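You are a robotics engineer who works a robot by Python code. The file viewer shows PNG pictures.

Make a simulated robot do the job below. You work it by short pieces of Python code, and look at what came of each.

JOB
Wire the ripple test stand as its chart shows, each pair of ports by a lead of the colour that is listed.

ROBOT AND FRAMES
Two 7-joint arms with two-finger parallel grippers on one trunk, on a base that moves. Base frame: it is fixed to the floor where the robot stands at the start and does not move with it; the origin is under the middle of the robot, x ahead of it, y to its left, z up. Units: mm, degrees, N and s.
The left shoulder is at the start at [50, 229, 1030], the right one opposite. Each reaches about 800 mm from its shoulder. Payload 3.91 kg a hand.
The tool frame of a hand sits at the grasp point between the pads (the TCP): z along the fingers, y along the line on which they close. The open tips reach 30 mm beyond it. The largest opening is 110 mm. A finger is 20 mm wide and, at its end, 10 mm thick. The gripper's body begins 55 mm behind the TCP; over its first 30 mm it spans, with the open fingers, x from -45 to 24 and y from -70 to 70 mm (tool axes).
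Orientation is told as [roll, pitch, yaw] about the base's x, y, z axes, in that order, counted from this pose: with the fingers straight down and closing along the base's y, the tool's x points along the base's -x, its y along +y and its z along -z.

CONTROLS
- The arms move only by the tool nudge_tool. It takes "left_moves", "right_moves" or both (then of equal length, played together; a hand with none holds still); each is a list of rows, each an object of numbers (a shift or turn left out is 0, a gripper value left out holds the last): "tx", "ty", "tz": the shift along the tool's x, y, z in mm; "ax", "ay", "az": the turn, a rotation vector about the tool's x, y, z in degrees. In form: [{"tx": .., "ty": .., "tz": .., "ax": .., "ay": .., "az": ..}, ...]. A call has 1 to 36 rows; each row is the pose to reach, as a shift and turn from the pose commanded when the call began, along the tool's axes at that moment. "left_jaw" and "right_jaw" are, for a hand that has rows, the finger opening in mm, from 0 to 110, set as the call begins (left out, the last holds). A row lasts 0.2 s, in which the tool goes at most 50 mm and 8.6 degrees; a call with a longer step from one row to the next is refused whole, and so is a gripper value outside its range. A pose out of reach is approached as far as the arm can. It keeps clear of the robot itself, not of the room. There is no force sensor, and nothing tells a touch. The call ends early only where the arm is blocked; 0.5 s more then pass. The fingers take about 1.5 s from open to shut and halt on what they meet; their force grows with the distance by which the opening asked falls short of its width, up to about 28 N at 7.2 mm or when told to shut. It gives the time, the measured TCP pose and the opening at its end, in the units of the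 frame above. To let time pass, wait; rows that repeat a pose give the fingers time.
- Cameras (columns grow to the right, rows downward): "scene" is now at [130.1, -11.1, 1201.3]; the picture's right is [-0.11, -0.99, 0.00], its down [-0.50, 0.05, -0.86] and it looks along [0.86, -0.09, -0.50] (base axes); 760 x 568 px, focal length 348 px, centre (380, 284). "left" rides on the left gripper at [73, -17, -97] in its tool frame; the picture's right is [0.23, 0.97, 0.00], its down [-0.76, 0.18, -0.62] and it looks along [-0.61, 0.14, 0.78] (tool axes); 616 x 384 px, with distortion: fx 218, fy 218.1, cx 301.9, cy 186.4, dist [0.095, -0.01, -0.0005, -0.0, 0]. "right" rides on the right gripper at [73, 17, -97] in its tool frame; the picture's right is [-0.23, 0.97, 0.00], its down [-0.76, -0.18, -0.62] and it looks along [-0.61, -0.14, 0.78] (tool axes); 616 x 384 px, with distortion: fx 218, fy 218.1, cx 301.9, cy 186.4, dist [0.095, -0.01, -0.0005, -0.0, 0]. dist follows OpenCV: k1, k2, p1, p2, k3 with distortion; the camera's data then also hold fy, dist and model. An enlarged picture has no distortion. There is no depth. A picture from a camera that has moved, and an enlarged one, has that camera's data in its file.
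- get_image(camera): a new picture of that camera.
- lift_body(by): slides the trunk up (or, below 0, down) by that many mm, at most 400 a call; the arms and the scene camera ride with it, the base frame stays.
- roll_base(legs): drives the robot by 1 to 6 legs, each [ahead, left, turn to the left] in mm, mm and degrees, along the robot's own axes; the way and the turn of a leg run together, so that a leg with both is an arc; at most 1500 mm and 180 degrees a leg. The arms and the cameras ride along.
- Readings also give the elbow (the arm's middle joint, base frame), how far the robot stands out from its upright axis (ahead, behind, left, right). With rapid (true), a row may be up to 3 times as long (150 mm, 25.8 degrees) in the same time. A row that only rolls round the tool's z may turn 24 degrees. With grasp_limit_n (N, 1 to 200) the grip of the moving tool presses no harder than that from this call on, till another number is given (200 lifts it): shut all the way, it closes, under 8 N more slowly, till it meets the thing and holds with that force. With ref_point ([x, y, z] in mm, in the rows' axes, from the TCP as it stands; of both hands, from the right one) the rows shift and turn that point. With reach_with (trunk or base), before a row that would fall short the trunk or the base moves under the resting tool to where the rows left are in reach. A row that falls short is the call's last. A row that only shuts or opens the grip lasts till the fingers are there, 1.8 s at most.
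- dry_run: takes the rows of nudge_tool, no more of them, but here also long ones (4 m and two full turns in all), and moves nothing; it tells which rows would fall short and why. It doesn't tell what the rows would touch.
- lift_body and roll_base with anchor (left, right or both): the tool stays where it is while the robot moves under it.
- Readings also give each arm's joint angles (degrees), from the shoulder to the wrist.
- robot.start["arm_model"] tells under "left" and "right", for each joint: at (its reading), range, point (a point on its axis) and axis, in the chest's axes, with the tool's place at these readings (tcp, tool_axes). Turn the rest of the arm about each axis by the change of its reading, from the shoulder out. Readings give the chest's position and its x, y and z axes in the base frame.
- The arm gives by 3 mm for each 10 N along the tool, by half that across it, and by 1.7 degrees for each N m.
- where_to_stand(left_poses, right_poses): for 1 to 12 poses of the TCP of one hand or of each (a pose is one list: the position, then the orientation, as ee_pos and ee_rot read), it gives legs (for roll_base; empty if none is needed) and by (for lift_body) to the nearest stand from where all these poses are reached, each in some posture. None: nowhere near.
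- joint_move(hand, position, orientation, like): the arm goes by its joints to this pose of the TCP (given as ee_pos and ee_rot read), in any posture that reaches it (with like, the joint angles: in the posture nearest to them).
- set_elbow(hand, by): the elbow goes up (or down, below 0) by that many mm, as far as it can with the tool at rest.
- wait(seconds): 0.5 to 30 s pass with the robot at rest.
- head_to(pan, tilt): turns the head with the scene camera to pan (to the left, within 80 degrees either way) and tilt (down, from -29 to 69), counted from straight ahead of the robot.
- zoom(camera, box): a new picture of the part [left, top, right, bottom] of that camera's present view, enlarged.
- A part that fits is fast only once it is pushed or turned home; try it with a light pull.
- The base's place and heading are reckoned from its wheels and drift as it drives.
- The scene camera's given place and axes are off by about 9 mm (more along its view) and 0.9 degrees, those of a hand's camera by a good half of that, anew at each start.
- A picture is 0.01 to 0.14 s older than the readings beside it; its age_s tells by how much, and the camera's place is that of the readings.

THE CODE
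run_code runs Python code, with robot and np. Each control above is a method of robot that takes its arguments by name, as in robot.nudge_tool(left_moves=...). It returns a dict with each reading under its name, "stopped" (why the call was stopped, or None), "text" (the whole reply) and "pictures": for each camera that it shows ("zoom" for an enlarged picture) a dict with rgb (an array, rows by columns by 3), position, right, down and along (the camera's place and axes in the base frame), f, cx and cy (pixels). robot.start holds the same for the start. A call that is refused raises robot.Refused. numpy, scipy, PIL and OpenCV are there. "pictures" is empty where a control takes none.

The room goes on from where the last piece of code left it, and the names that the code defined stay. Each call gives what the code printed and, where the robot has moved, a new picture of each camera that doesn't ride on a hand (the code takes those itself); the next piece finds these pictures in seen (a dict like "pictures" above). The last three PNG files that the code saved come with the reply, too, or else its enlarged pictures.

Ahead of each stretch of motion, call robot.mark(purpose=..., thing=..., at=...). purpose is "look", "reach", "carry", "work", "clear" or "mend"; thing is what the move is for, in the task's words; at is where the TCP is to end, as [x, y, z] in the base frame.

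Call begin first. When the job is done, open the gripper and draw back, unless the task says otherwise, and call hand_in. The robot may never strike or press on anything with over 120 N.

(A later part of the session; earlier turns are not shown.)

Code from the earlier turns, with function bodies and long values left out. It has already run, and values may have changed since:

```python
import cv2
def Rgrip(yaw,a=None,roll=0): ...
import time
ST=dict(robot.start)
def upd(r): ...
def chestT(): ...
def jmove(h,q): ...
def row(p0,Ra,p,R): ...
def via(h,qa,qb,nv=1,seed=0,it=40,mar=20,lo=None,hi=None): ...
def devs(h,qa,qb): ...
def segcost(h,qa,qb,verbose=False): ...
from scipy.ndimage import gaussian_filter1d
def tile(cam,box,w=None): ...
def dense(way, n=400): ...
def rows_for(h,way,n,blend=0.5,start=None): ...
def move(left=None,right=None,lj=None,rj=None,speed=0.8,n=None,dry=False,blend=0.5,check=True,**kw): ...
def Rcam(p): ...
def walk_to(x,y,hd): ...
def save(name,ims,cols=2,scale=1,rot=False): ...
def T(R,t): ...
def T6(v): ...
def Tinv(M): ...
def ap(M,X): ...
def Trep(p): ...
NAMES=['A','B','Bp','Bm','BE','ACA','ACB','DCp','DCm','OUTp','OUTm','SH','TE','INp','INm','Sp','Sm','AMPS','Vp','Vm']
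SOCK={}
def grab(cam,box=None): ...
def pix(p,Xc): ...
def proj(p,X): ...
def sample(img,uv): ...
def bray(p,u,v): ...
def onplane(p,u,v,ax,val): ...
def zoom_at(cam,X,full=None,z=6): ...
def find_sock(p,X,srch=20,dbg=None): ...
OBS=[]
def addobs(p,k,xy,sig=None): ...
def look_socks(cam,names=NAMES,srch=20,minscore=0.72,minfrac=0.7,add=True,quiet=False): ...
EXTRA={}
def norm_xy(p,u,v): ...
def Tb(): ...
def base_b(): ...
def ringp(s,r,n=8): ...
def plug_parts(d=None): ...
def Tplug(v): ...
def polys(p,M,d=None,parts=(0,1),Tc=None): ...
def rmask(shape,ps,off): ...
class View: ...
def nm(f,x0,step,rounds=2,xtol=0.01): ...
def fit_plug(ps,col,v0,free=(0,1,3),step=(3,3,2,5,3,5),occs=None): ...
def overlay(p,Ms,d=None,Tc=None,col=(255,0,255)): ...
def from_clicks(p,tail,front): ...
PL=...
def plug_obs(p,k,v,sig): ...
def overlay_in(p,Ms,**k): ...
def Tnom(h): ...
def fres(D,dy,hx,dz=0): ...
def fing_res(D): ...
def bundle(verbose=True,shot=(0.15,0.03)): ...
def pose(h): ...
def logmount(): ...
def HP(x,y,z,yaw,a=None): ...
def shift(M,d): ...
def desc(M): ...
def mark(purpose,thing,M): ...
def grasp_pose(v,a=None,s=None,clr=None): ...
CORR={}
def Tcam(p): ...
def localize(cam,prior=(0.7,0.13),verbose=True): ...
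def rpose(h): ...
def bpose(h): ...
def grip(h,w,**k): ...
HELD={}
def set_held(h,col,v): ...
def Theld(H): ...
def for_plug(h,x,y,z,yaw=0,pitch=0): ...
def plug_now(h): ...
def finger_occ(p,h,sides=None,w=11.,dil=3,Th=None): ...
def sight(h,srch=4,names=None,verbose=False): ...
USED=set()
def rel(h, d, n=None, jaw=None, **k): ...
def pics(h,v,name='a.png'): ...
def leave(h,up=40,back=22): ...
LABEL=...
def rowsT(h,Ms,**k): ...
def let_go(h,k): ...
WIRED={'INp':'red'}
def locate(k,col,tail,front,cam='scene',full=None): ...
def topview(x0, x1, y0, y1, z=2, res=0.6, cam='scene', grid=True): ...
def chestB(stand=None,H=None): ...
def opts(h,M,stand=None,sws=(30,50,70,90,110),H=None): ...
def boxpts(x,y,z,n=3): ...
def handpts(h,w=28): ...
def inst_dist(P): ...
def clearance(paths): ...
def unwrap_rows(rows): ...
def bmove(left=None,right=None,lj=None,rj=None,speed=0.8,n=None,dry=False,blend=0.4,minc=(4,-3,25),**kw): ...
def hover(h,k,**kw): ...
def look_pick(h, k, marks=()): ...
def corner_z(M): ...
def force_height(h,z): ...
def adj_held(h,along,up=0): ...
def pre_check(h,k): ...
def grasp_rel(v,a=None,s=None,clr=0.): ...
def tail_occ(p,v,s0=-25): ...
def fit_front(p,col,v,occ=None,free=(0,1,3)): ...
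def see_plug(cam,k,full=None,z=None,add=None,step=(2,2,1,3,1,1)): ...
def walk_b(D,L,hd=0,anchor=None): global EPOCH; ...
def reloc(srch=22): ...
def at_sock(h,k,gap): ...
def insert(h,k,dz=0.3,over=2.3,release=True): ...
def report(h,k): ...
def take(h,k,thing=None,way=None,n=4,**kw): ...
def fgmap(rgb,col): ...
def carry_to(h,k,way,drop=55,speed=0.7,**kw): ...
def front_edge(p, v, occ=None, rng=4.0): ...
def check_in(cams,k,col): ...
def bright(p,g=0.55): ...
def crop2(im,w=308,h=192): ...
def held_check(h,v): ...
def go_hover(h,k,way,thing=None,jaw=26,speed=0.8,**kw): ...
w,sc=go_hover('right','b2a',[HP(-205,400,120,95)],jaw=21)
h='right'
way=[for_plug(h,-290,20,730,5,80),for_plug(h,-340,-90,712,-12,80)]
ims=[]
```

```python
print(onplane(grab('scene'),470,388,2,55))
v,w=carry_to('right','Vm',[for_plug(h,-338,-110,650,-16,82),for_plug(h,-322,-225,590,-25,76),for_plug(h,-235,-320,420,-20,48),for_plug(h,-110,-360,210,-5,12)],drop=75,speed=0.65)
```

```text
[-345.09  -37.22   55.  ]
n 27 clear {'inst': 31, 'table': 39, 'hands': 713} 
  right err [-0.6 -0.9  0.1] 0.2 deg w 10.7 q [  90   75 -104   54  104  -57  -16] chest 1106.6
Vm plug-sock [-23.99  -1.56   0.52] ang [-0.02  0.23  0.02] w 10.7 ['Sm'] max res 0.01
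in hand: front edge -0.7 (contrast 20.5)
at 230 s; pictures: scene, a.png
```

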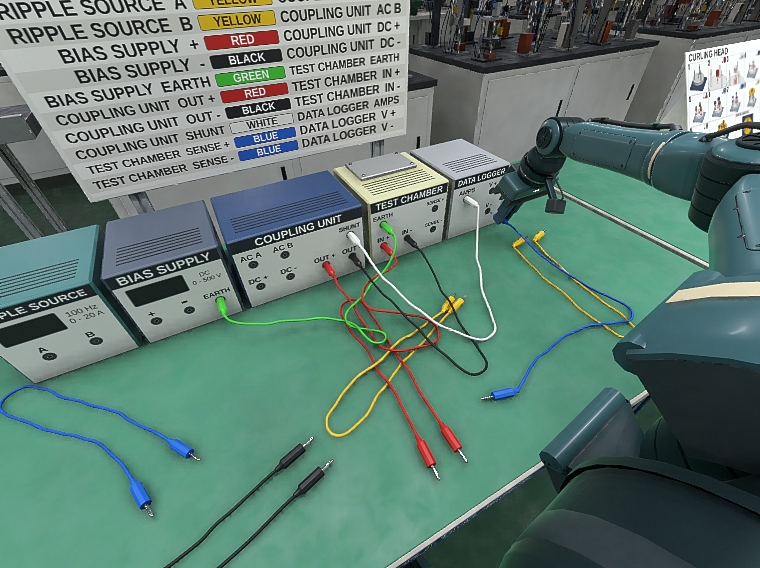

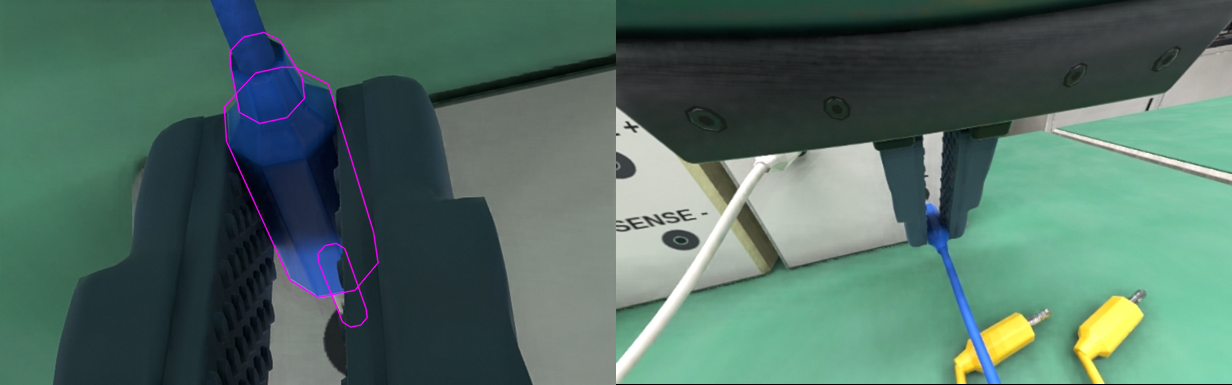

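```python
def arc_fit(h,k):
    X=SOCK[k];p=zoom_at(h,X)
    if p is None: return None
    g=p['rgb'].astype(float).mean(2);sat=p['rgb'].max(2).astype(float)-p['rgb'].min(2);occ=finger_occ(p,h,sides=[1,-1],w=ST[h+'_width'],dil=4)
    if h in HELD:
        m=np.zeros(occ.shape,np.uint8)
        for q in polys(p,Tplug(plug_now(h)),parts=(0,1,2)): cv2.fillConvexPoly(m,q.round().astype(np.int32),1)
        occ=np.maximum(occ,cv2.dilate(m,np.ones((9,9),np.uint8)))
    th=np.linspace(0,2*np.pi,120,endpoint=False);rr=np.arange(6,10.2,0.05);c=X.copy()
    for it in range(2):
        G=c+np.stack([0*th[:,None]*rr,np.cos(th)[:,None]*rr,np.sin(th)[:,None]*rr],-1);uv=proj(p,G);V=sample(g,uv);O=sample(occ,uv);Sa=sample(sat,uv)
        ok=~np.isnan(V).any(1);V=np.nan_to_num(V);D=gaussian_filter1d(V,3,axis=1,order=1);i=D.argmax(1).clip(10,len(rr)-11);a=np.arange(120)
        for d in(-10,0,10): ok&=(np.nan_to_num(O[a,i+d],nan=1)<.5)&(np.nan_to_num(Sa[a,i+d],nan=99)<28)
        ok&=V[a,i+10]>1.7*V[a,i-10]
        if ok.sum()<20: return None
        A=np.c_[np.cos(th),np.sin(th)];e=rr[i]-8.02;w=ok.copy()
        for tol in(0.6,0.3,0.2):
            x=np.linalg.lstsq(A[w],e[w],rcond=None)[0];w=ok&(np.abs(A@x-e)<tol)
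            if w.sum()<18: return None
        c=c+[0,*x]
    Xc=ap(Tinv(Tcam(p)),c);return dict(p=p,xy=Xc[:2]/Xc[2],d=(c-X)[1:],n=int(w.sum()))
def report(h,k):
    s=sight(h)
    for j in [k]+[n for n in NAMES if n not in s and n not in USED and n!=k and abs(SOCK[n][1]-SOCK[k][1])<160]:
        f=arc_fit(h,j)
        if f and np.abs(f['d']).max()<2.5: addobs(f['p'],j,f['xy'],0.001);s.append('%s~(%.1f %.1f n%d)'%(j,*f['d'],f['n']))
    localize(h,verbose=False);v=plug_now(h)
    O=[o for o in OBS if o['cam']==h and o['t']==ST['t']];A=Tinv(Tcam(grab(h)));mm=[]
    for o in O:
        Xc=ap(A,SOCK[o['k']] if o['k'] in SOCK else EXTRA[o['k']]);mm.append(np.linalg.norm(Xc[:2]-o['xy']*Xc[2]))
    print(k,'plug-sock',v[:3]-SOCK[k],'ang',v[3:],'w',ST[h+'_width'],s,'max res %.2f'%max(mm or [99]));return v
v=report('right','Vm')
ok=insert('right','Vm',dz=0.55)
```

```text
Vm plug-sock [-23.99  -1.56   0.52] ang [-0.02  0.23  0.02] w 10.7 ['Sm'] max res 0.01
in hand: front edge -0.7 (contrast 20.2)
Vm plug-sock [-12.84   0.13   0.87] ang [ 0.06 -0.18 -0.18] w 10.7 ['Sm', 'Vm~(-0.4 -0.3 n27)'] max res 0.05
in hand: front edge 0.3 (contrast 20.1)
Vm plug-sock [-1.1   0.24  0.83] ang [-0.06 -0.62 -0.16] w 10.7 ['Sm', 'Vp~(-0.3 0.0 n22)'] max res 0.01
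in hand: front edge -0.1 (contrast 6.0)
extra give 3.4
width 25.7
right Vm in socket: gap -0.8 lat -0.4 score 0.83; edge gap 0.1 (2.8)
at 233 s; pictures: scene, a.png
```

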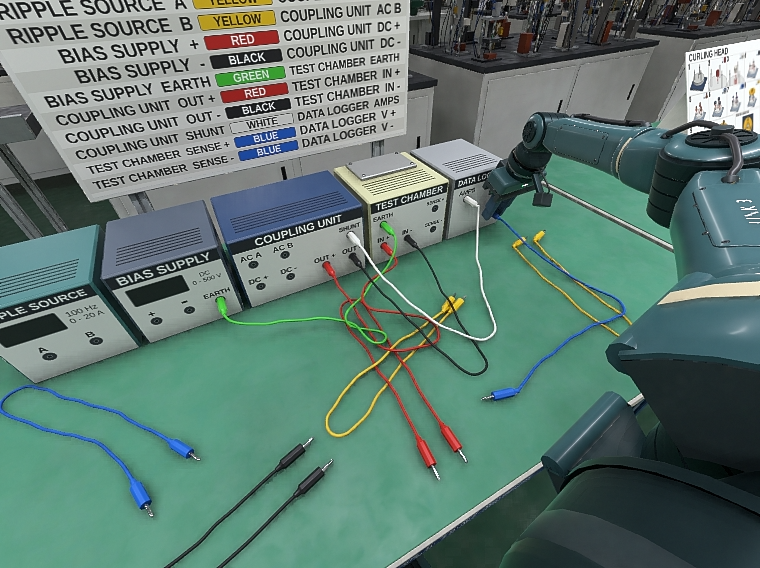

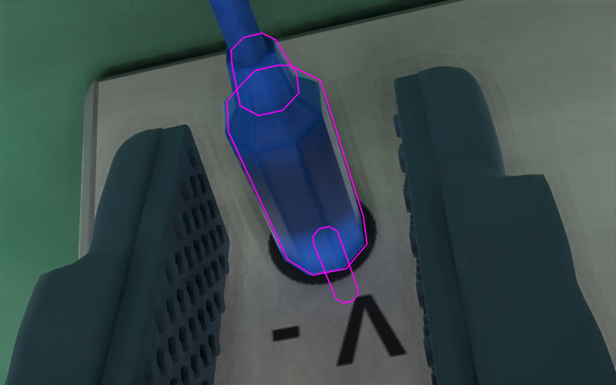

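```python
Sf=grab('scene');sight('scene');im=locate('b2b','blue',(518,392),(492,396))
w,sc=go_hover('right','b2b',[leave('right',65,25),HP(-170,-300,190,15),HP(-320,-160,130,55)])
```

```text
b2b [-350.94  -83.45    6.     75.13] 0.92
n 17 clear {'inst': 11, 'table': 29, 'hands': 736} 
  right err [-0.7 -0.7 -1.4] 0.5 deg w 25.7 q [ 103  124 -116  138   92  -72  -54] chest 1107.5
b2b seen [-350.43  -83.92    6.     74.72] moved [ 0.51 -0.46 -0.41] 0.94 []
at 237 s; pictures: scene, a.png
```

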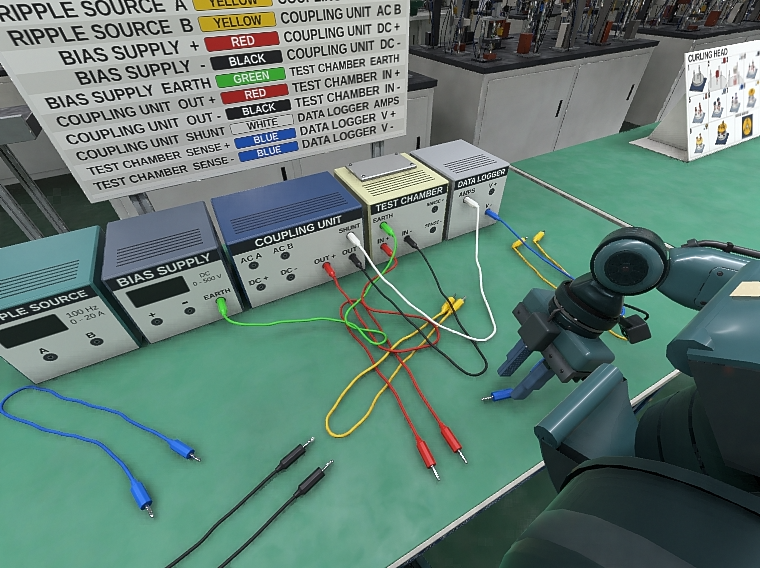

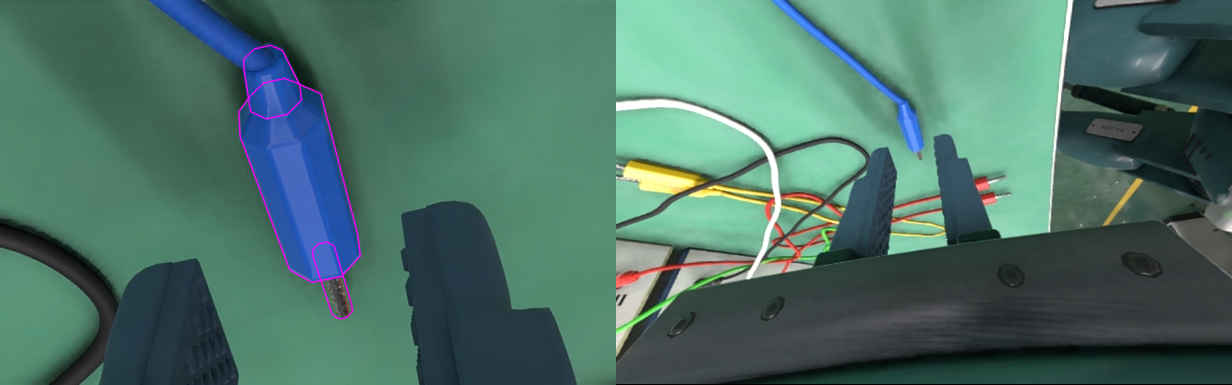

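```python
take('right','b2b');G=bpose('right')
v,w=carry_to('right','Sm',[shift(G,[3,0,55]),HP(-270,-160,185,45),HP(-140,-212,185,10)],drop=60,speed=0.7)
```

```text
n 4 clear {'inst': 289, 'table': -1, 'hands': 737} 
  right err [0.7 1.5 2.4] 0.4 deg w 25.7 q [ 103  122 -122  136   88  -67  -54] chest 1108.1
height corr -1.7; pad centre in plug frame [-18.56  -0.16  -2.49] yaw off -0.0 0.91
held right {'col': 'blue', 'x': -18.14, 'z': 34.67, 'a': 22.08, 'y': 0.0, 'yaw': 0.0}
right width 10.7 None
in hand: front edge -0.4 (contrast 11.4)
n 19 clear {'inst': 33, 'table': 15, 'hands': 734} 
  right err [-2.4 -0.  -3.6] 0.4 deg w 10.7 q [ 88  77 -98  86  83 -59  20] chest 1102.8
Sm plug-sock [-26.6   -0.06  -3.81] ang [ 0.12 -0.39 -0.17] w 10.7 [] max res 99.00
in hand: front edge 0.3 (contrast 11.5)
at 243 s; pictures: scene, a.png
```

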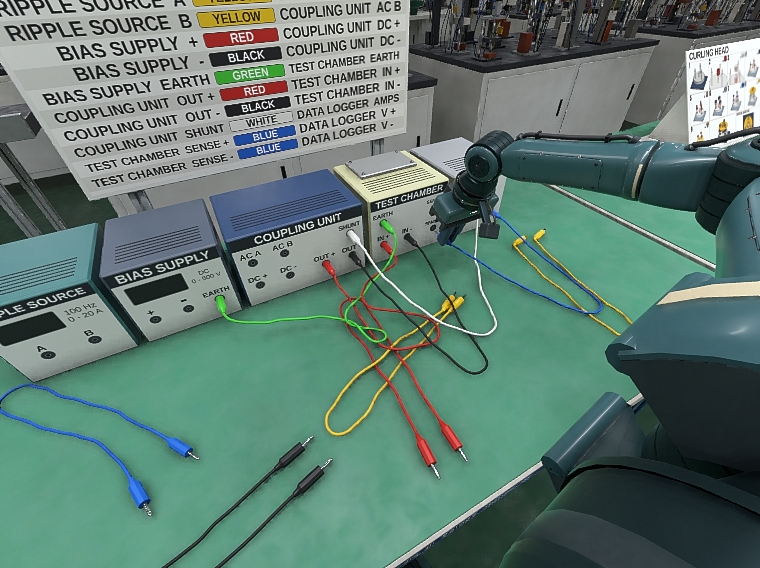

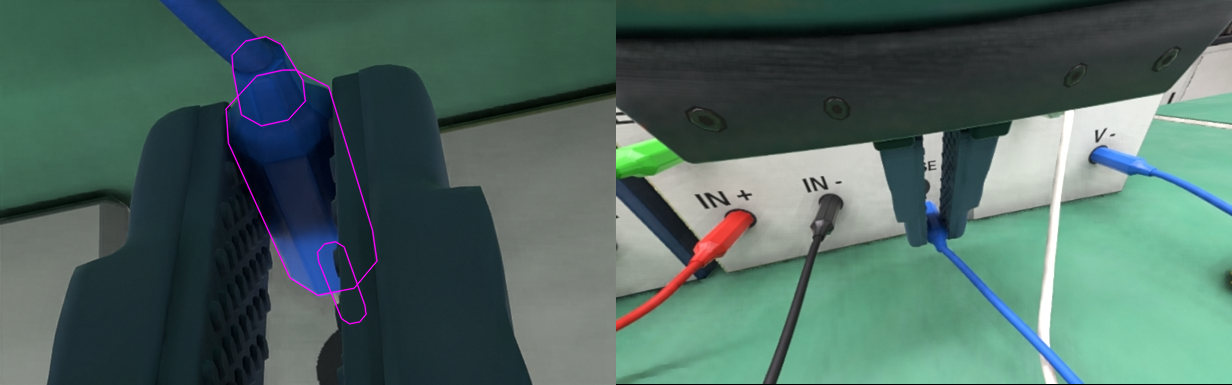

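```python
def arc_fit(h,k,srch=3.5,dbg=False):
    X=SOCK[k];p=zoom_at(h,X)
    if p is None: return None
    g=p['rgb'].astype(float).mean(2);sat=(p['rgb'].max(2).astype(float)-p['rgb'].min(2))/(g+20);occ=finger_occ(p,h,sides=[1,-1],w=ST[h+'_width'],dil=1)
    if h in HELD:
        m=np.zeros(occ.shape,np.uint8)
        for q in polys(p,Tplug(plug_now(h)),parts=(0,1,2)): cv2.fillConvexPoly(m,q.round().astype(np.int32),1)
        occ=np.maximum(occ,cv2.dilate(m,np.ones((5,5),np.uint8)))
    th=np.linspace(0,2*np.pi,120,endpoint=False);U=np.c_[0*th,np.cos(th),np.sin(th)]
    def good(c,r):
        a=proj(p,c+U*(r-0.6)[...,None]);b=proj(p,c+U*(r+0.6)[...,None]);n=lambda x,d:np.nan_to_num(x,nan=d)
        return (n(sample(occ,a),1)<.5)&(n(sample(occ,b),1)<.5)&(n(sample(sat,a),1)<.25)&(n(sample(sat,b),1)<.16)&(n(sample(g,b),0)>1.7*n(sample(g,a),999))
    gr=np.arange(-srch,srch+.01,0.35);C=np.array([[0,y,z] for y in gr for z in gr]);sc=good((X+C)[:,None,:],np.full(120,8.02)).sum(1)-0.3*np.linalg.norm(C,axis=1)
    c=X+C[sc.argmax()];rr=np.arange(7,9.05,0.04)
    for it in range(2):
        V=np.nan_to_num(sample(g,proj(p,c+U[:,None,:]*rr[None,:,None])));i=gaussian_filter1d(V,4,axis=1,order=1).argmax(1);ok=good(c,rr[i])&(i>1)&(i<len(rr)-2)
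        A=U[:,1:];e=rr[i]-8.02;w=ok.copy()
        for tol in(0.5,0.25,0.18):
            if w.sum()<20: return None
            x=np.linalg.lstsq(A[w],e[w],rcond=None)[0];w=ok&(np.abs(A@x-e)<tol)
        c=c+[0,*x]
    Xc=ap(Tinv(Tcam(p)),c);im=p['rgb'].copy()
    for q in proj(p,c+U*8.02)[w]: cv2.circle(im,(int(q[0]),int(q[1])),1,(255,255,0),-1)
    return dict(p=p,xy=Xc[:2]/Xc[2],d=(c-X)[1:],n=int(w.sum()),im=im)
def report(h,k,dbg=False):
    OBS[:]=[o for o in OBS if not(o['cam']==h and o['t']==ST['t'])];CORR.pop((h,ST['t']),None)
    s=sight(h);ims=[];free=len(s)
    for j in [k]+[n for n in NAMES if free<3 and n not in s and n!=k and abs(SOCK[n][1]-SOCK[k][1])<200]:
        f=arc_fit(h,j,srch=3.5 if free<2 else 1.4)
        if f and f['n']>=(22 if j==k else 30): addobs(f['p'],j,f['xy'],0.0012);s.append('%s~(%.1f %.1f n%d)'%(j,*f['d'],f['n']));ims.append(f['im'][92:292,158:458])
    localize(h,verbose=False);v=plug_now(h)
    O=[o for o in OBS if o['cam']==h and o['t']==ST['t']];A=Tinv(Tcam(grab(h)));mm=[]
    for o in O:
        Xc=ap(A,SOCK[o['k']] if o['k'] in SOCK else EXTRA[o['k']]);mm.append(np.linalg.norm(Xc[:2]-o['xy']*Xc[2]))
    print(k,'plug-sock',v[:3]-SOCK[k],'ang',v[3:],'w',ST[h+'_width'],s,'max res %.2f'%max(mm or [99]))
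    if dbg and ims: save('b.png',ims,cols=4)
    if len(O)<2: raise RuntimeError('too few landmarks')
    return v
adj_held('right',1.5,-0.9)
v=report('right','Sm',dbg=True)
```

```text
Sm plug-sock [-24.28  -0.29  -4.98] ang [ 0.1  -0.37 -0.1 ] w 10.7 ['INp~(0.9 -0.4 n60)', 'INm~(0.6 -0.3 n78)', 'Vm~(-0.7 0.1 n76)'] max res 0.08
at 243 s; pictures: b.png
```

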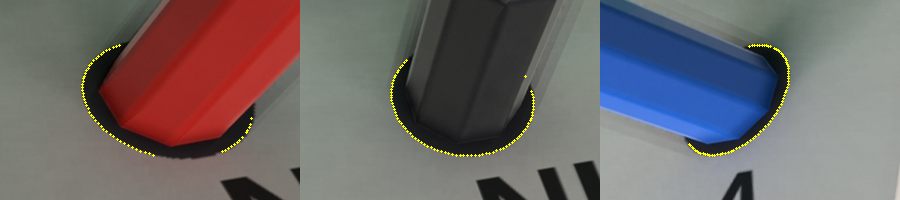

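```python
ok=insert('right','Sm',dz=0.5)
```

```text
in hand: front edge 0.8 (contrast 10.9)
Sm plug-sock [-11.68  -0.03  -0.49] ang [ 0.22 -0.06  0.16] w 10.7 ['Sm~(0.5 -0.3 n28)', 'TE~(0.8 -0.2 n38)', 'INp~(0.8 -0.3 n66)', 'INm~(0.7 -0.2 n78)', 'Vp~(0.6 -0.2 n43)', 'Vm~(0.7 -0.2 n71)'] max res 0.10
in hand: front edge 1.0 (contrast 49.4)
Sm plug-sock [-0.46 -0.   -0.36] ang [ 0.17 -0.54  0.2 ] w 10.7 ['TE~(1.1 0.4 n74)', 'INp~(1.2 0.2 n63)', 'INm~(1.0 0.1 n79)', 'AMPS~(0.2 0.3 n33)', 'Vp~(-0.5 0.3 n59)', 'Vm~(-0.3 0.1 n73)'] max res 0.10
in hand: front edge 0.9 (contrast 10.0)
extra give 2.8
width 26.1
right Sm in socket: gap 0.1 lat 1.2 score 0.81; edge gap 0.8 (2.0)
at 247 s; pictures: scene, a.png
```

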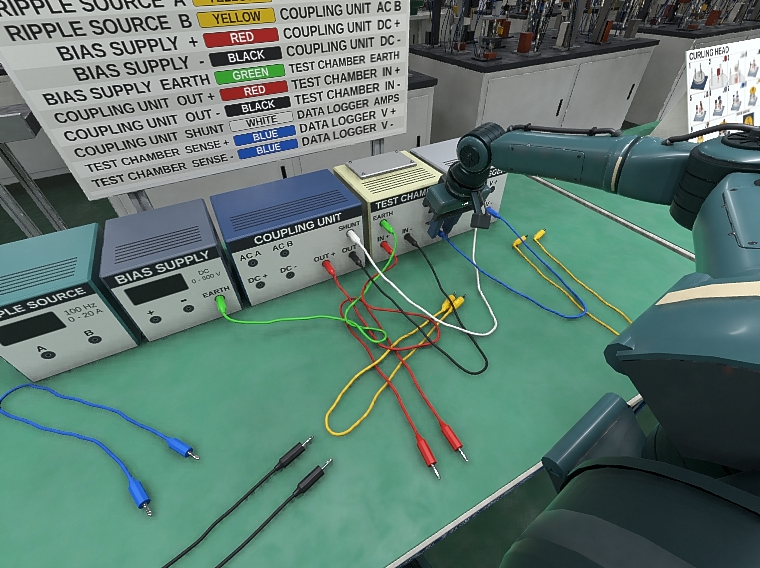

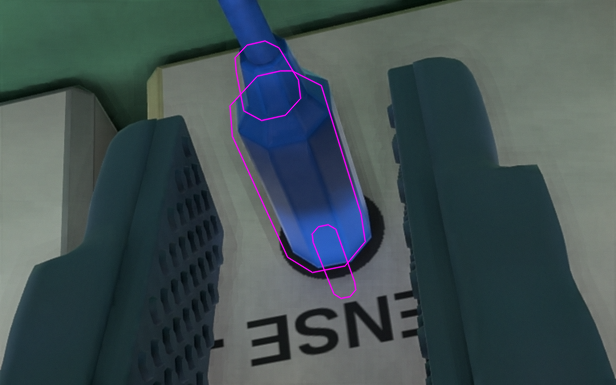

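```python
def let_go(h,k):
    col=HELD[h]['col'];mark('clear','%s plug in %s'%(col,LABEL[k]),shift(bpose(h),[-30,0,50]))
    rel(h,[-3.5,0,0],n=3,jaw=26);USED.add(k);WIRED[k]=col
    try: report(h,k)
    except RuntimeError as e: print(e)
    HELD.pop(h);save('a.png',[bright(dict(rgb=x),0.75)['rgb'] for x in check_in([h],k,col)])
def sight_scene():
    s=sight('scene',srch=5)
    if len(s)<6:
        for j in USED:
            f=arc_scene(j)
            if f and f['n']>=35: addobs(f['p'],j,f['xy'],0.0006);s.append(j+'~')
        localize('scene',verbose=False)
    return s
Sf=grab('scene');print(sight('scene'))
ims=[locate('b1a','blue',(165,441),(190,453)),locate('b1b','blue',(134,482),(146,505))]
opts('right',grasp_pose(PL['b1a'][1]),sws=(70,90));opts('right',grasp_pose(PL['b1b'][1]),sws=(70,90))
k='b1a';yw=PL[k][1][3]%360
H=hover('right',k);mark('reach','blue lead',grasp_pose(PL[k][1]))
bmove(right=[leave('right',65,25),HP(-190,-90,210,45),HP(-225,150,170,130),shift(H,[0,-10,25]),H],speed=0.92)
upd(robot.head_to(pan=-4,tilt=40))
w,sc,p=look_pick('right',k);save('a.png',[overlay(p,[Tplug(w)]),grab('right')])
```

```text
['A', 'B', 'Bp', 'Bm', 'ACA', 'ACB', 'DCp', 'DCm', 'Vp']
b1a [-227.53  310.72    6.   -144.1 ] 0.91
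b1b [-264.74  362.62    6.   -159.46] 0.91
   right 70 mg 6 [  72   -7  -79   57   81 -109 -144]
   right 90 mg 16 [  81   -7  -96   57   98  -99 -143]
   right 70 mg 11 [  72  -11  -80   56   86 -104 -125]
   right 90 mg 12 [  81  -11  -96   56  103  -94 -126]
n 32 clear {'inst': 16, 'table': 29, 'hands': 280} 
  right err [ 1.6 -0.3 -0.5] 0.5 deg w 26.1 q [  84   -6  -95   58  101 -101 -142] chest 1103.0
b1a seen [-228.09  310.41    6.   -144.25] moved [-0.56 -0.31 -0.15] 0.96 []
at 255 s; pictures: scene, a.png
```

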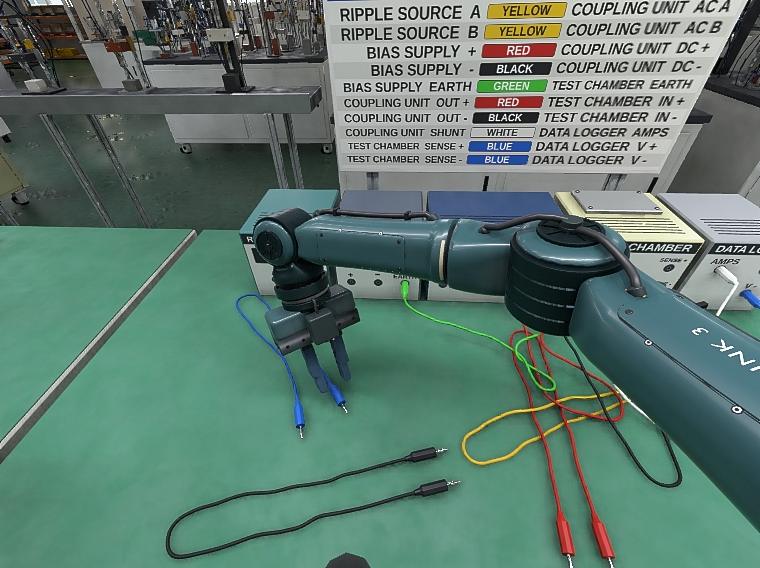

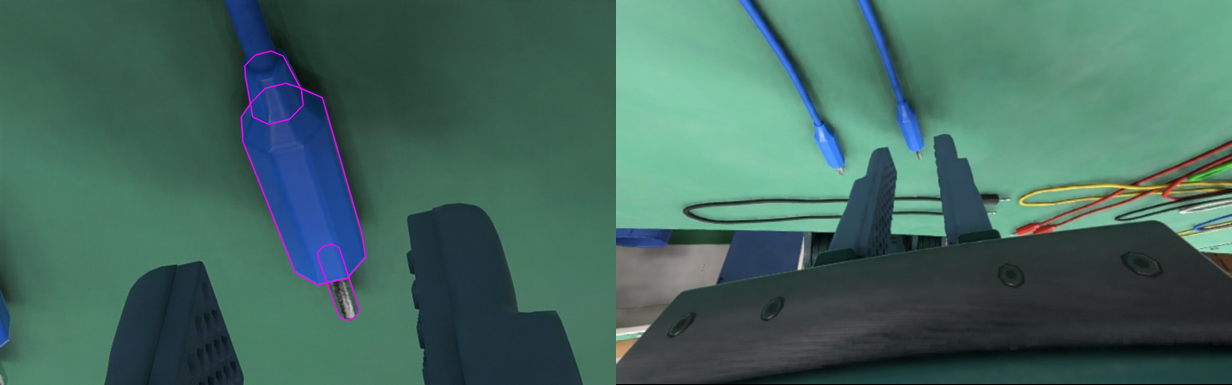

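```python
take('right','b1a')
h='right';way=[for_plug(h,-226,312,50,212,0),for_plug(h,-205,335,220,135,3),for_plug(h,-185,360,380,65,30),for_plug(h,-205,365,540,42,62)]
mark('carry','blue lead to DATA LOGGER V +',for_plug(h,-335,-110,712,-14,82))
bmove(right=way,speed=0.9)
bmove(right=[for_plug(h,-225,350,690,36,80),for_plug(h,-270,130,730,15,82),for_plug(h,-335,-110,712,-14,82)],n=27,blend=1.2)
upd(robot.head_to(pan=-36,tilt=42))
print(onplane(grab('scene'),470,388,2,55))
```

```text
n 4 clear {'inst': 51, 'table': -1, 'hands': 282} 
  right err [1.5 1.  0.2] 0.5 deg w 26.0 q [  83   -6  -98   58  101  -98 -143] chest 1099.4
height corr 0.4; pad centre in plug frame [-17.81  -0.21  -2.54] yaw off 0.6 0.93
held right {'col': 'blue', 'x': -17.48, 'z': 34.26, 'a': 21.8, 'y': 0.0, 'yaw': 0.0}
right width 10.9 None
in hand: front edge 0.5 (contrast 32.7)
n 28 clear {'inst': 48, 'table': 18, 'hands': 283} 
  right err [-0.6 -2.3 -2.9] 0.2 deg w 10.9 q [135  25 -85 114  56 -60  82] chest 1102.3
n 27 clear {'inst': 404, 'table': 428, 'hands': 370} 
  right err [-0.   1.6 -0.1] 0.2 deg w 10.9 q [ 157   65  -63  119   59 -107   42] chest 1101.4
[-345.14  -36.19   55.  ]
at 271 s; pictures: scene, a.png
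```

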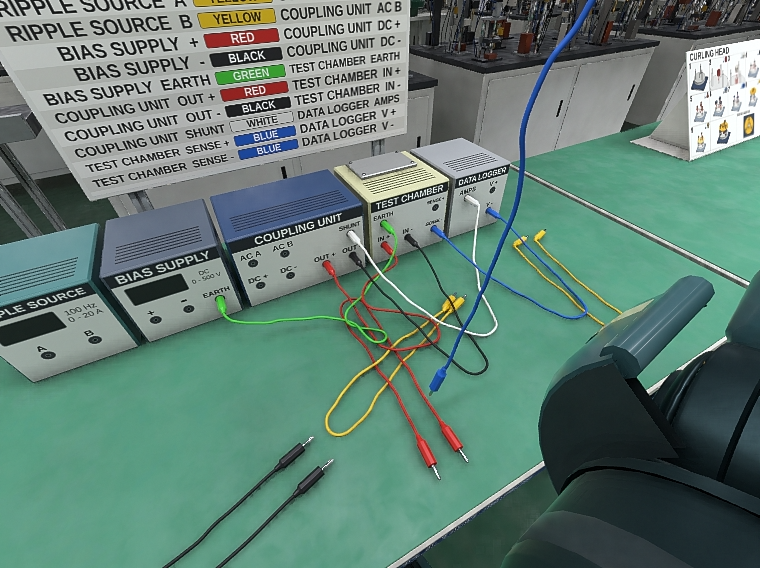

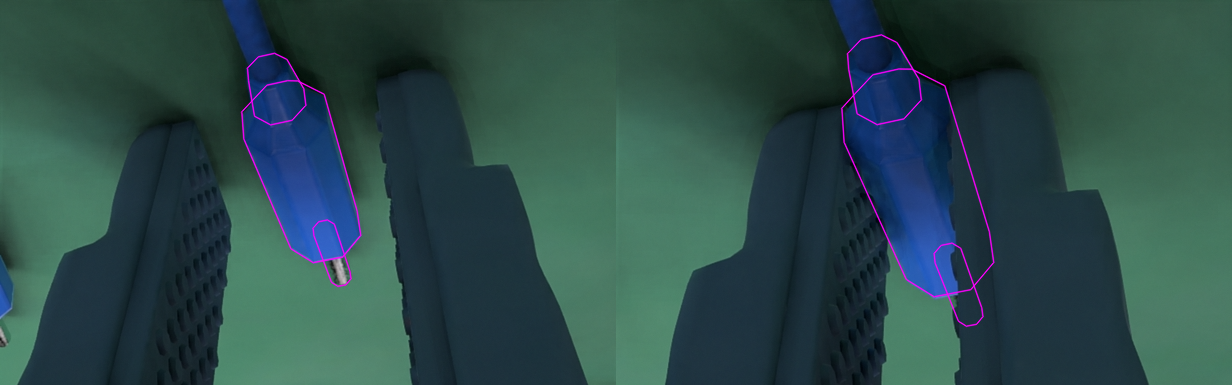

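```python
def dangle(col,box=(380,330,600,450),z=55):
    p=grab('scene');f=fgmap(p['rgb'],col)[box[1]:box[3],box[0]:box[2]]>0
    f=cv2.morphologyEx(f.astype(np.uint8),cv2.MORPH_OPEN,np.ones((6,6),np.uint8));ys,xs=np.nonzero(f)
    return None if not len(ys) else onplane(p,xs.mean()+box[0],ys.mean()+box[1],2,z+33).round()
for i in range(6): print(dangle('blue'));time.sleep(0.25)
print(plug_now('right'))
save('a.png',[grab('scene',[380,300,580,450])['rgb'][::2,::2]])
```

```text
[-346.  -56.   88.]
[-347.  -61.   88.]
[-348.  -65.   88.]
[-349.  -70.   88.]
[-349.  -72.   88.]
[-349.  -76.   88.]
[-334.85 -108.61  711.77  -13.08   81.87   -0.87]
at 275 s; pictures: a.png
```

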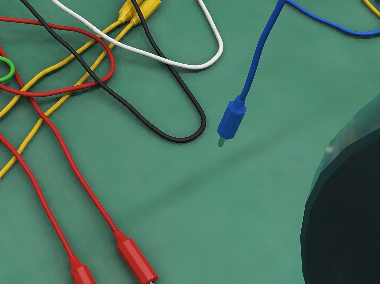

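```python
v,w=carry_to('right','Vp',[for_plug(h,-335,-140,705,-16,82),for_plug(h,-333,-150,650,-18,82),for_plug(h,-320,-255,590,-25,76),for_plug(h,-235,-320,420,-20,48),for_plug(h,-110,-355,230,-5,12)],drop=45,speed=0.65)
```

```text
n 26 clear {'inst': 33, 'table': 89, 'hands': 739} 
  right err [-1.7 -0.9  0.7] 0.3 deg w 10.9 q [ 101   76 -107   56  101  -65  -14] chest 1100.9
Vp plug-sock [-24.47  -2.09   1.14] ang [-0.46  0.18  0.08] w 10.9 ['Sp', 'Sm~(-0.1 -0.1 n80)', 'AMPS~(-0.1 -0.1 n75)'] max res 0.10
in hand: front edge -0.5 (contrast 30.3)
at 281 s; pictures: scene, a.png
```

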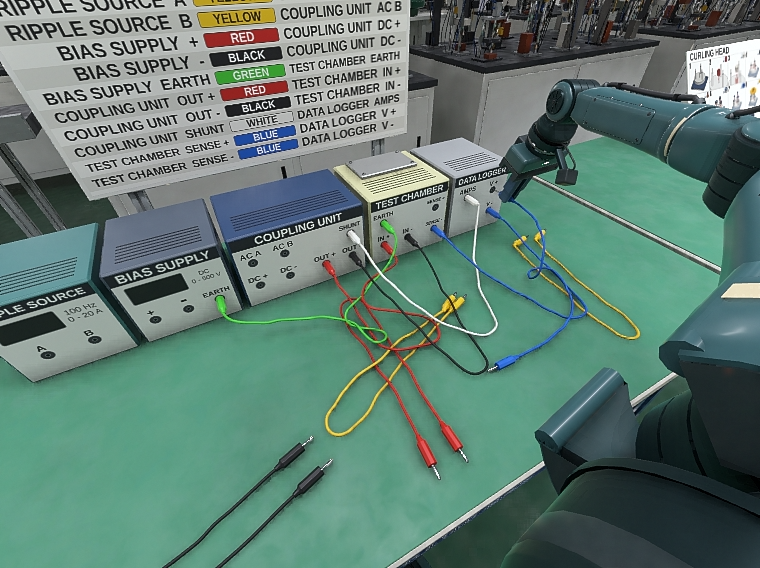

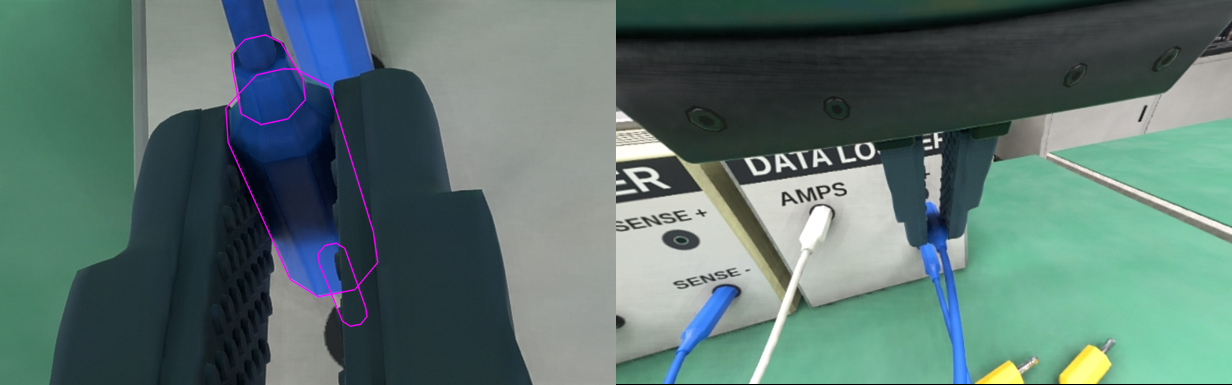

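```python
ok=insert('right','Vp',dz=0.4)
Sf=grab('scene');sight('scene');im=locate('b1b','blue',(518,355),(497,365))
save('b.png',[im,topview(-400,-50,-480,-60,res=0.95)])
```

```text
in hand: front edge -0.5 (contrast 28.2)
Vp plug-sock [-12.53   0.25   0.75] ang [ 0.22 -0.16 -0.34] w 10.9 ['Sp', 'Vp~(0.0 -0.0 n29)', 'Sm~(-0.2 0.2 n80)', 'AMPS~(0.1 0.0 n76)', 'Vm~(0.2 0.1 n30)'] max res 0.17
in hand: front edge 0.5 (contrast 65.3)
Vp plug-sock [-1.29  0.09  0.75] ang [ 0.29 -0.56 -0.25] w 10.9 ['Sp', 'Sm~(-0.2 -0.1 n80)', 'AMPS~(-0.2 -0.0 n73)', 'Vm~(-0.2 -0.2 n55)'] max res 0.14
in hand: front edge 0.1 (contrast 6.4)
extra give 3.6
Vp plug-sock [ 1.21 -0.03 -0.17] ang [ 0.36  0.01 -0.01] w 25.8 ['Sp', 'Vp~(-0.3 0.2 n57)', 'Sm~(-0.2 -0.0 n80)', 'AMPS~(-0.2 0.1 n77)', 'Vm~(-0.2 0.0 n54)'] max res 0.09
right Vp in socket: gap -0.9 lat 0.1 score 0.79; edge gap -0.1 (6.8)
b1b [-315.69 -120.52    6.     87.89] 0.90
at 284 s; pictures: scene, a.png, b.png
```

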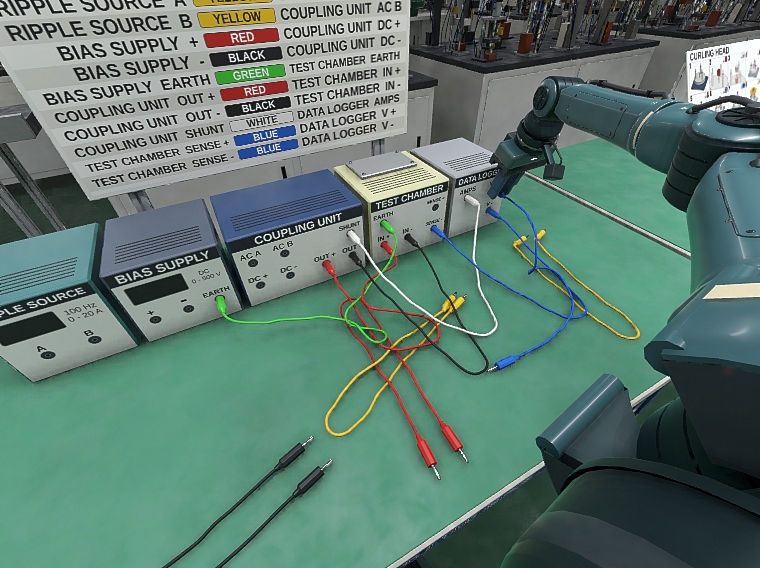

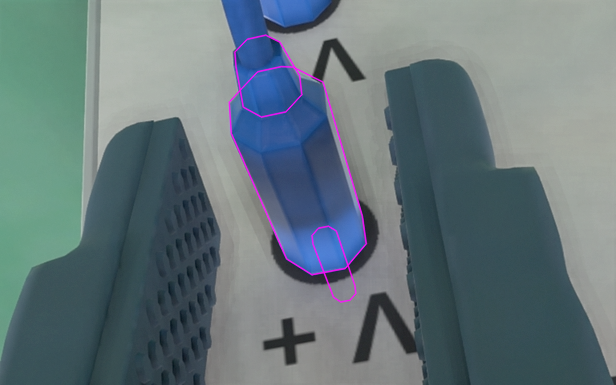

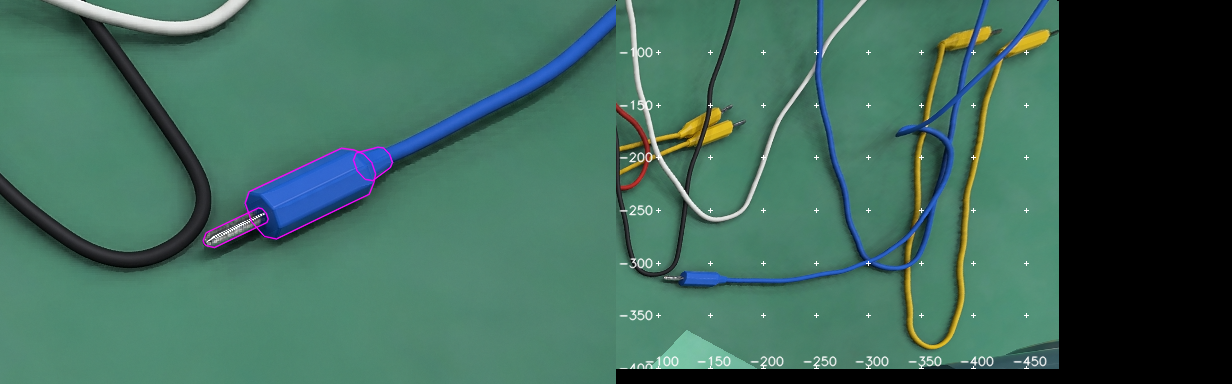

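```python
w,sc=go_hover('right','b1b',[leave('right',50,25),HP(-170,-310,200,20),HP(-295,-190,140,68)],jaw=22)
```

```text
n 17 clear {'inst': 14, 'table': 29, 'hands': 779} 
  right err [-1.3  0.9  1.5] 0.2 deg w 22.0 q [ 112  115 -118  124   98  -81  -71] chest 1101.8
b1b seen [-316.51 -119.43    6.     87.64] moved [-0.82  1.09 -0.25] 0.96 []
at 288 s; pictures: scene, a.png
```

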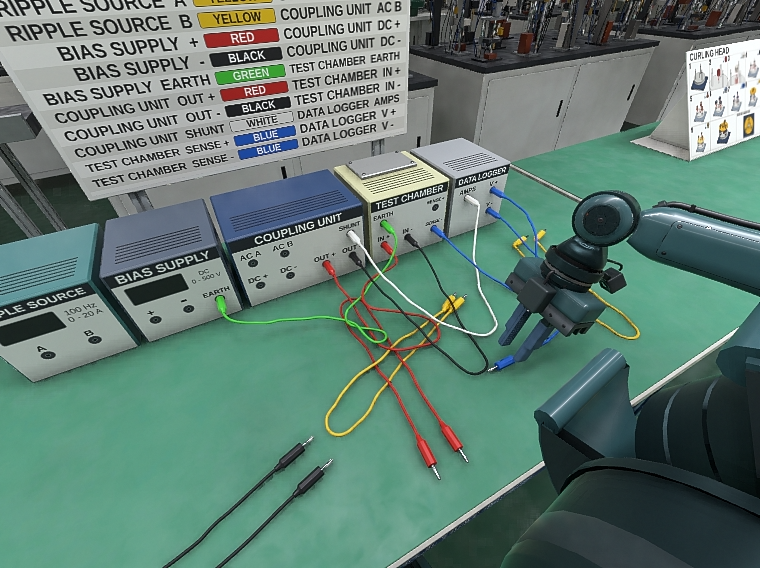

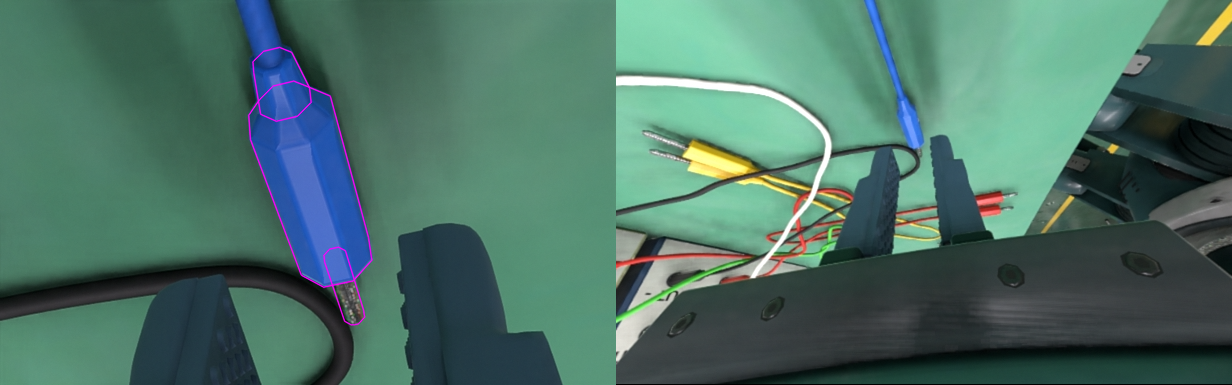

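```python
take('right','b1b');G=bpose('right')
v,w=carry_to('right','Sp',[shift(G,[-8,-8,6]),shift(G,[-8,-10,60]),HP(-255,-170,200,50),HP(-140,-212,200,10)],drop=40,speed=0.7)
```

```text
n 4 clear {'inst': 245, 'table': -1, 'hands': 778} 
  right err [ 0.8 -0.8  1.5] 0.4 deg w 21.5 q [ 111  115 -123  123   96  -75  -72] chest 1101.3
height corr -0.9; pad centre in plug frame [-19.26   0.21  -2.52] yaw off 0.5 0.92
held right {'col': 'blue', 'x': -18.8, 'z': 34.86, 'a': 21.93, 'y': 0.0, 'yaw': 0.0}
right width 11.0 None
in hand: front edge 1.6 (contrast 11.5)
n 21 clear {'inst': 34, 'table': 9, 'hands': 776} 
  right err [-1.3  2.9 -1.1] 0.3 deg w 10.9 q [  97   77 -101   87   85  -66   19] chest 1102.7
Sp plug-sock [-23.62   2.47  -0.97] ang [0.17 0.13 0.11] w 10.9 ['Sp~(0.4 -1.2 n44)', 'OUTm~(3.0 -1.7 n42)', 'TE~(1.9 -1.0 n66)', 'INp~(2.0 -1.7 n58)', 'INm~(1.4 -1.7 n78)', 'AMPS~(-0.2 -1.1 n69)', 'Vp~(-1.0 -1.1 n69)', 'Vm~(-1.2 -1.8 n70)'] max res 0.11
in hand: front edge 0.2 (contrast 10.3)
at 294 s; pictures: scene, a.png
```

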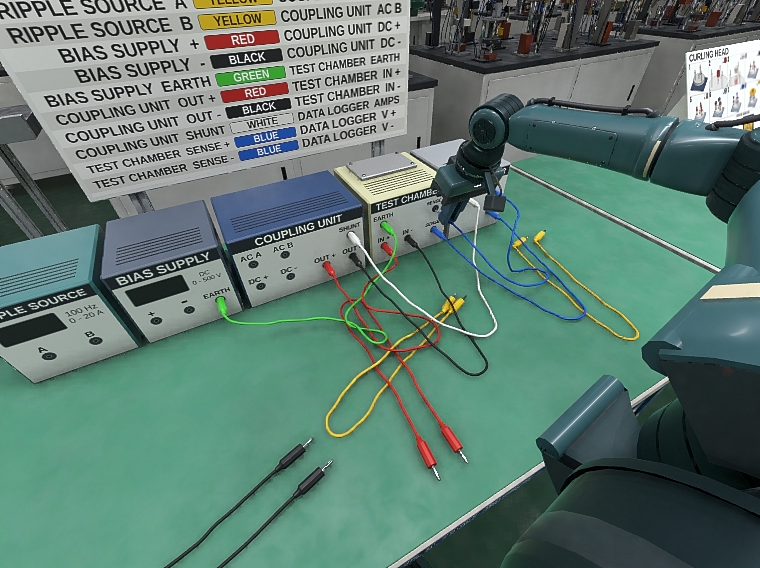

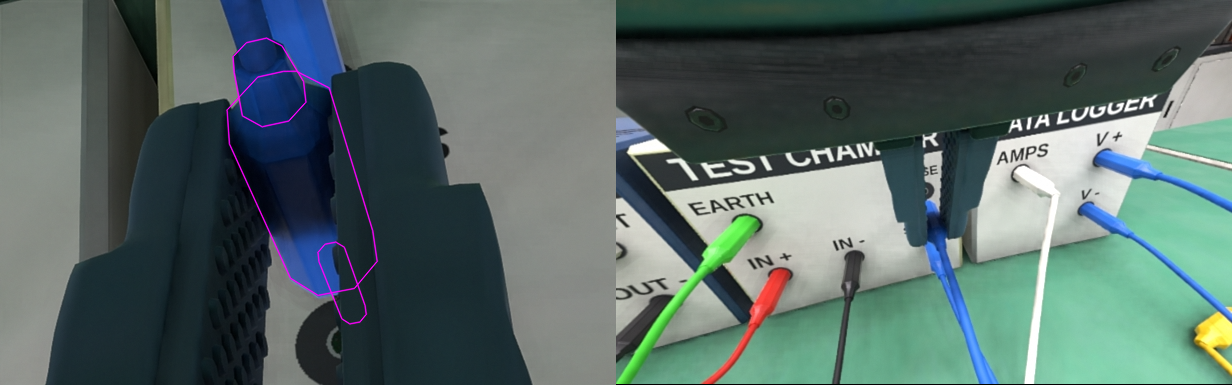

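```python
ok=insert('right','Sp',dz=0.55)
save('b.png',[topview(-430,-20,-480,520,res=0.85)])
```

```text
in hand: front edge 0.2 (contrast 10.3)
Sp plug-sock [-12.42   0.18   0.02] ang [ 0.08 -0.36 -0.01] w 10.9 ['Sp~(0.7 1.5 n29)', 'OUTm~(-1.2 2.0 n42)', 'TE~(-0.5 1.6 n71)', 'INp~(-0.5 2.0 n66)', 'INm~(0.1 1.9 n77)', 'AMPS~(1.5 1.5 n79)', 'Vp~(2.2 1.5 n77)', 'Vm~(2.1 2.0 n78)'] max res 0.10
in hand: front edge 1.2 (contrast 45.2)
Sp plug-sock [-0.88  0.16  0.11] ang [ 0.06 -0.72 -0.03] w 10.9 ['OUTm~(1.2 -0.3 n44)', 'TE~(0.5 0.1 n70)', 'INp~(0.5 -0.2 n68)', 'INm~(0.3 -0.1 n76)', 'Sm~(0.2 0.1 n54)', 'AMPS~(0.1 0.4 n80)', 'Vp~(0.2 0.5 n77)', 'Vm~(0.2 0.6 n77)'] max res 0.11
in hand: front edge 0.8 (contrast 6.4)
extra give 3.2
Sp plug-sock [0.76 0.04 0.13] ang [ 0.08 -0.07  0.19] w 25.8 ['Sp~(0.8 0.2 n62)', 'OUTm~(0.9 0.3 n44)', 'TE~(0.8 0.3 n70)', 'INp~(0.8 0.3 n71)', 'INm~(0.9 0.2 n77)', 'Sm~(0.9 0.1 n54)', 'AMPS~(0.8 0.1 n80)', 'Vp~(0.6 0.0 n77)', 'Vm~(0.7 0.0 n74)'] max res 0.08
right Sp in socket: gap -0.7 lat 0.2 score 0.79; edge gap -0.1 (5.4)
at 297 s; pictures: scene, a.png, b.png
```

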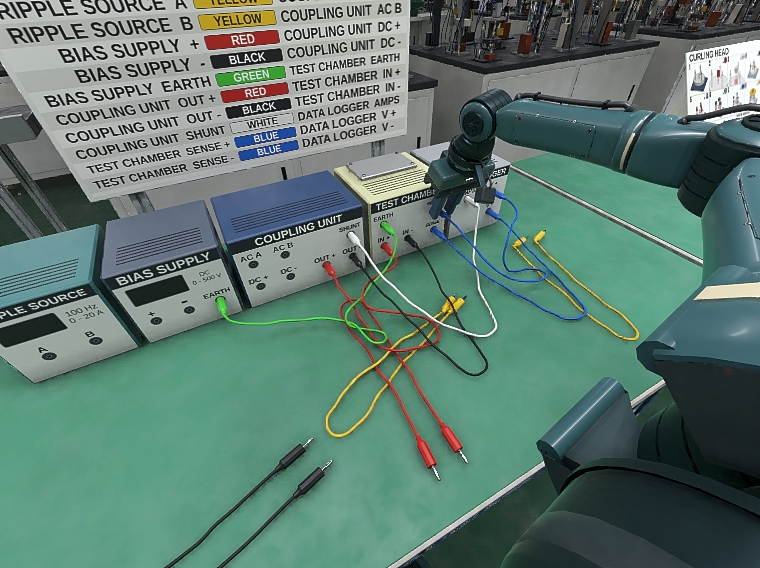

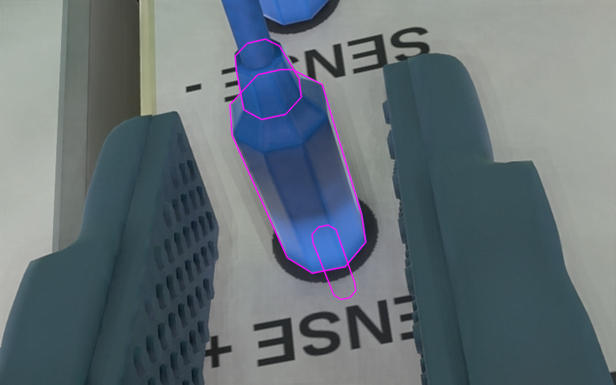

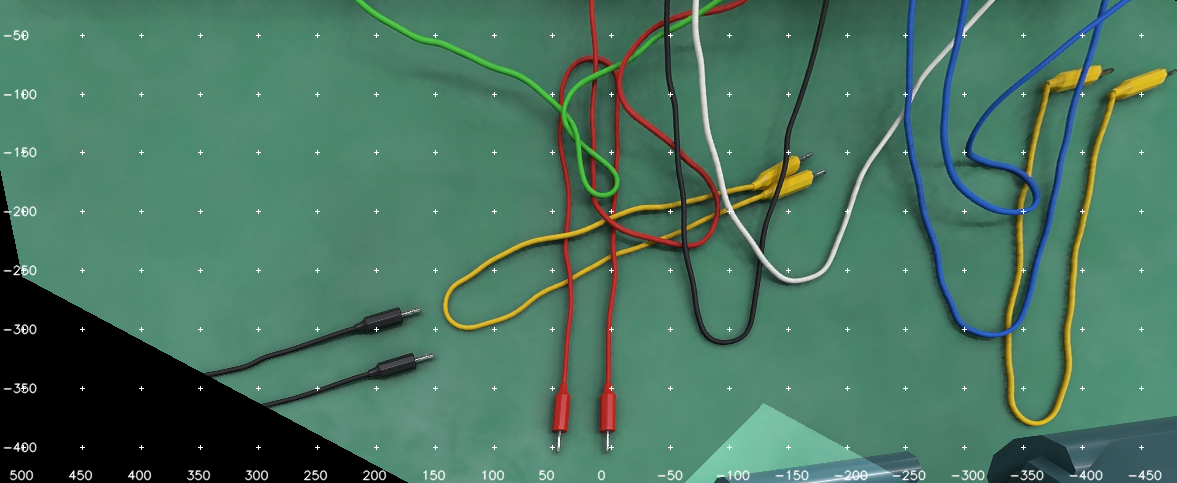

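```python
Sf=grab('scene');sight('scene')
ims=[locate('k1a','black',(282,464),(304,446)),locate('k1b','black',(298,493),(323,470)),locate('r1a','red',(421,440),(433,467)),locate('r1b','red',(444,425),(460,450)),locate('y2b','yellow',(537,238),(544,232))]
save('a.png',[x[82:302,158:458] for x in ims],cols=4)
for k,hs in(('k1a',['left']),('k1b',['right','left']),('r1a',['right','left']),('r1b',['right']),('y2b',['right'])):
    for hh in hs: print(k);opts(hh,grasp_pose(PL[k][1]),sws=(70,95))
Vm=T(Rgrip(0),[-29,0,71])
for k,hh in(('DCm','right'),('DCp','right'),('ACA','right'),('Bm','right'),('Bp','right'),('Bp','left'),('A','left')): print(k,end='');opts(hh,shift(Vm,[0,SOCK[k][1],SOCK[k][2]-45]),sws=(85,))
```

```text
k1a [-290.03  179.53    6.    -73.44] 0.89
k1b [-327.93  168.23    6.    -73.16] 0.86
r1a [-386.97   45.86    6.    174.99] 0.95
r1b [-386.87    5.68    6.    179.41] 0.96
y2b [ -89.6  -456.91    6.    -70.6 ] 0.96
k1a
   left 70 mg 27 [ 63  19 -84 117  61 -77  13]
   left 95 mg 27 [  85   18 -104  117   70  -57   23]
k1b
   right 70 mg -6 [  64   14  -88  120   68 -121 -175]
   right 95 mg 3 [  86   12 -106  120   82 -100 -169]
k1b
   left 70 mg 21 [ 63  17 -87 123  58 -79  22]
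   left 95 mg 21 [  86   15 -106  123   65  -59   33]
r1a
   right 70 mg 10 [  34   58  -50  133   86 -105  -99]
   right 95 mg 11 [  81   64 -102  133   95  -81  -99]
r1a
   left 70 mg -4 [  68  -27  -88   65   89  -96 -100]
   left 95 mg -5 [  83  -28 -103   65  110  -83 -103]
r1b
   right 70 mg 6 [  23   62  -37  134   85 -109 -110]
   right 95 mg 10 [  77   71  -98  134   94  -85 -110]
y2b
   right 70 mg 37 [ 40  67 -29  54  49 -78  57]
   right 95 mg 47 [ 66  74 -76  54  70 -68  63]
DCm   right 85 mg 38 [ 79  39 -84  90  62 -77  61]
DCp   right 85 mg 36 [ 80  31 -86  86  62 -79  65]
ACA   right 85 mg 32 [ 85  31 -84  87  66 -83  64]
Bm   right 85 mg 33 [ 82  10 -88  69  62 -79  69]
Bp   right 85 mg 23 [ 82   0 -88  58  62 -79  68]
Bp   left 85 mg 34 [ 82  11 -88  68  65 -74  52]
A   left 85 mg 45 [ 81  30 -85  74  69 -70  38]
at 297 s; pictures: a.png
```

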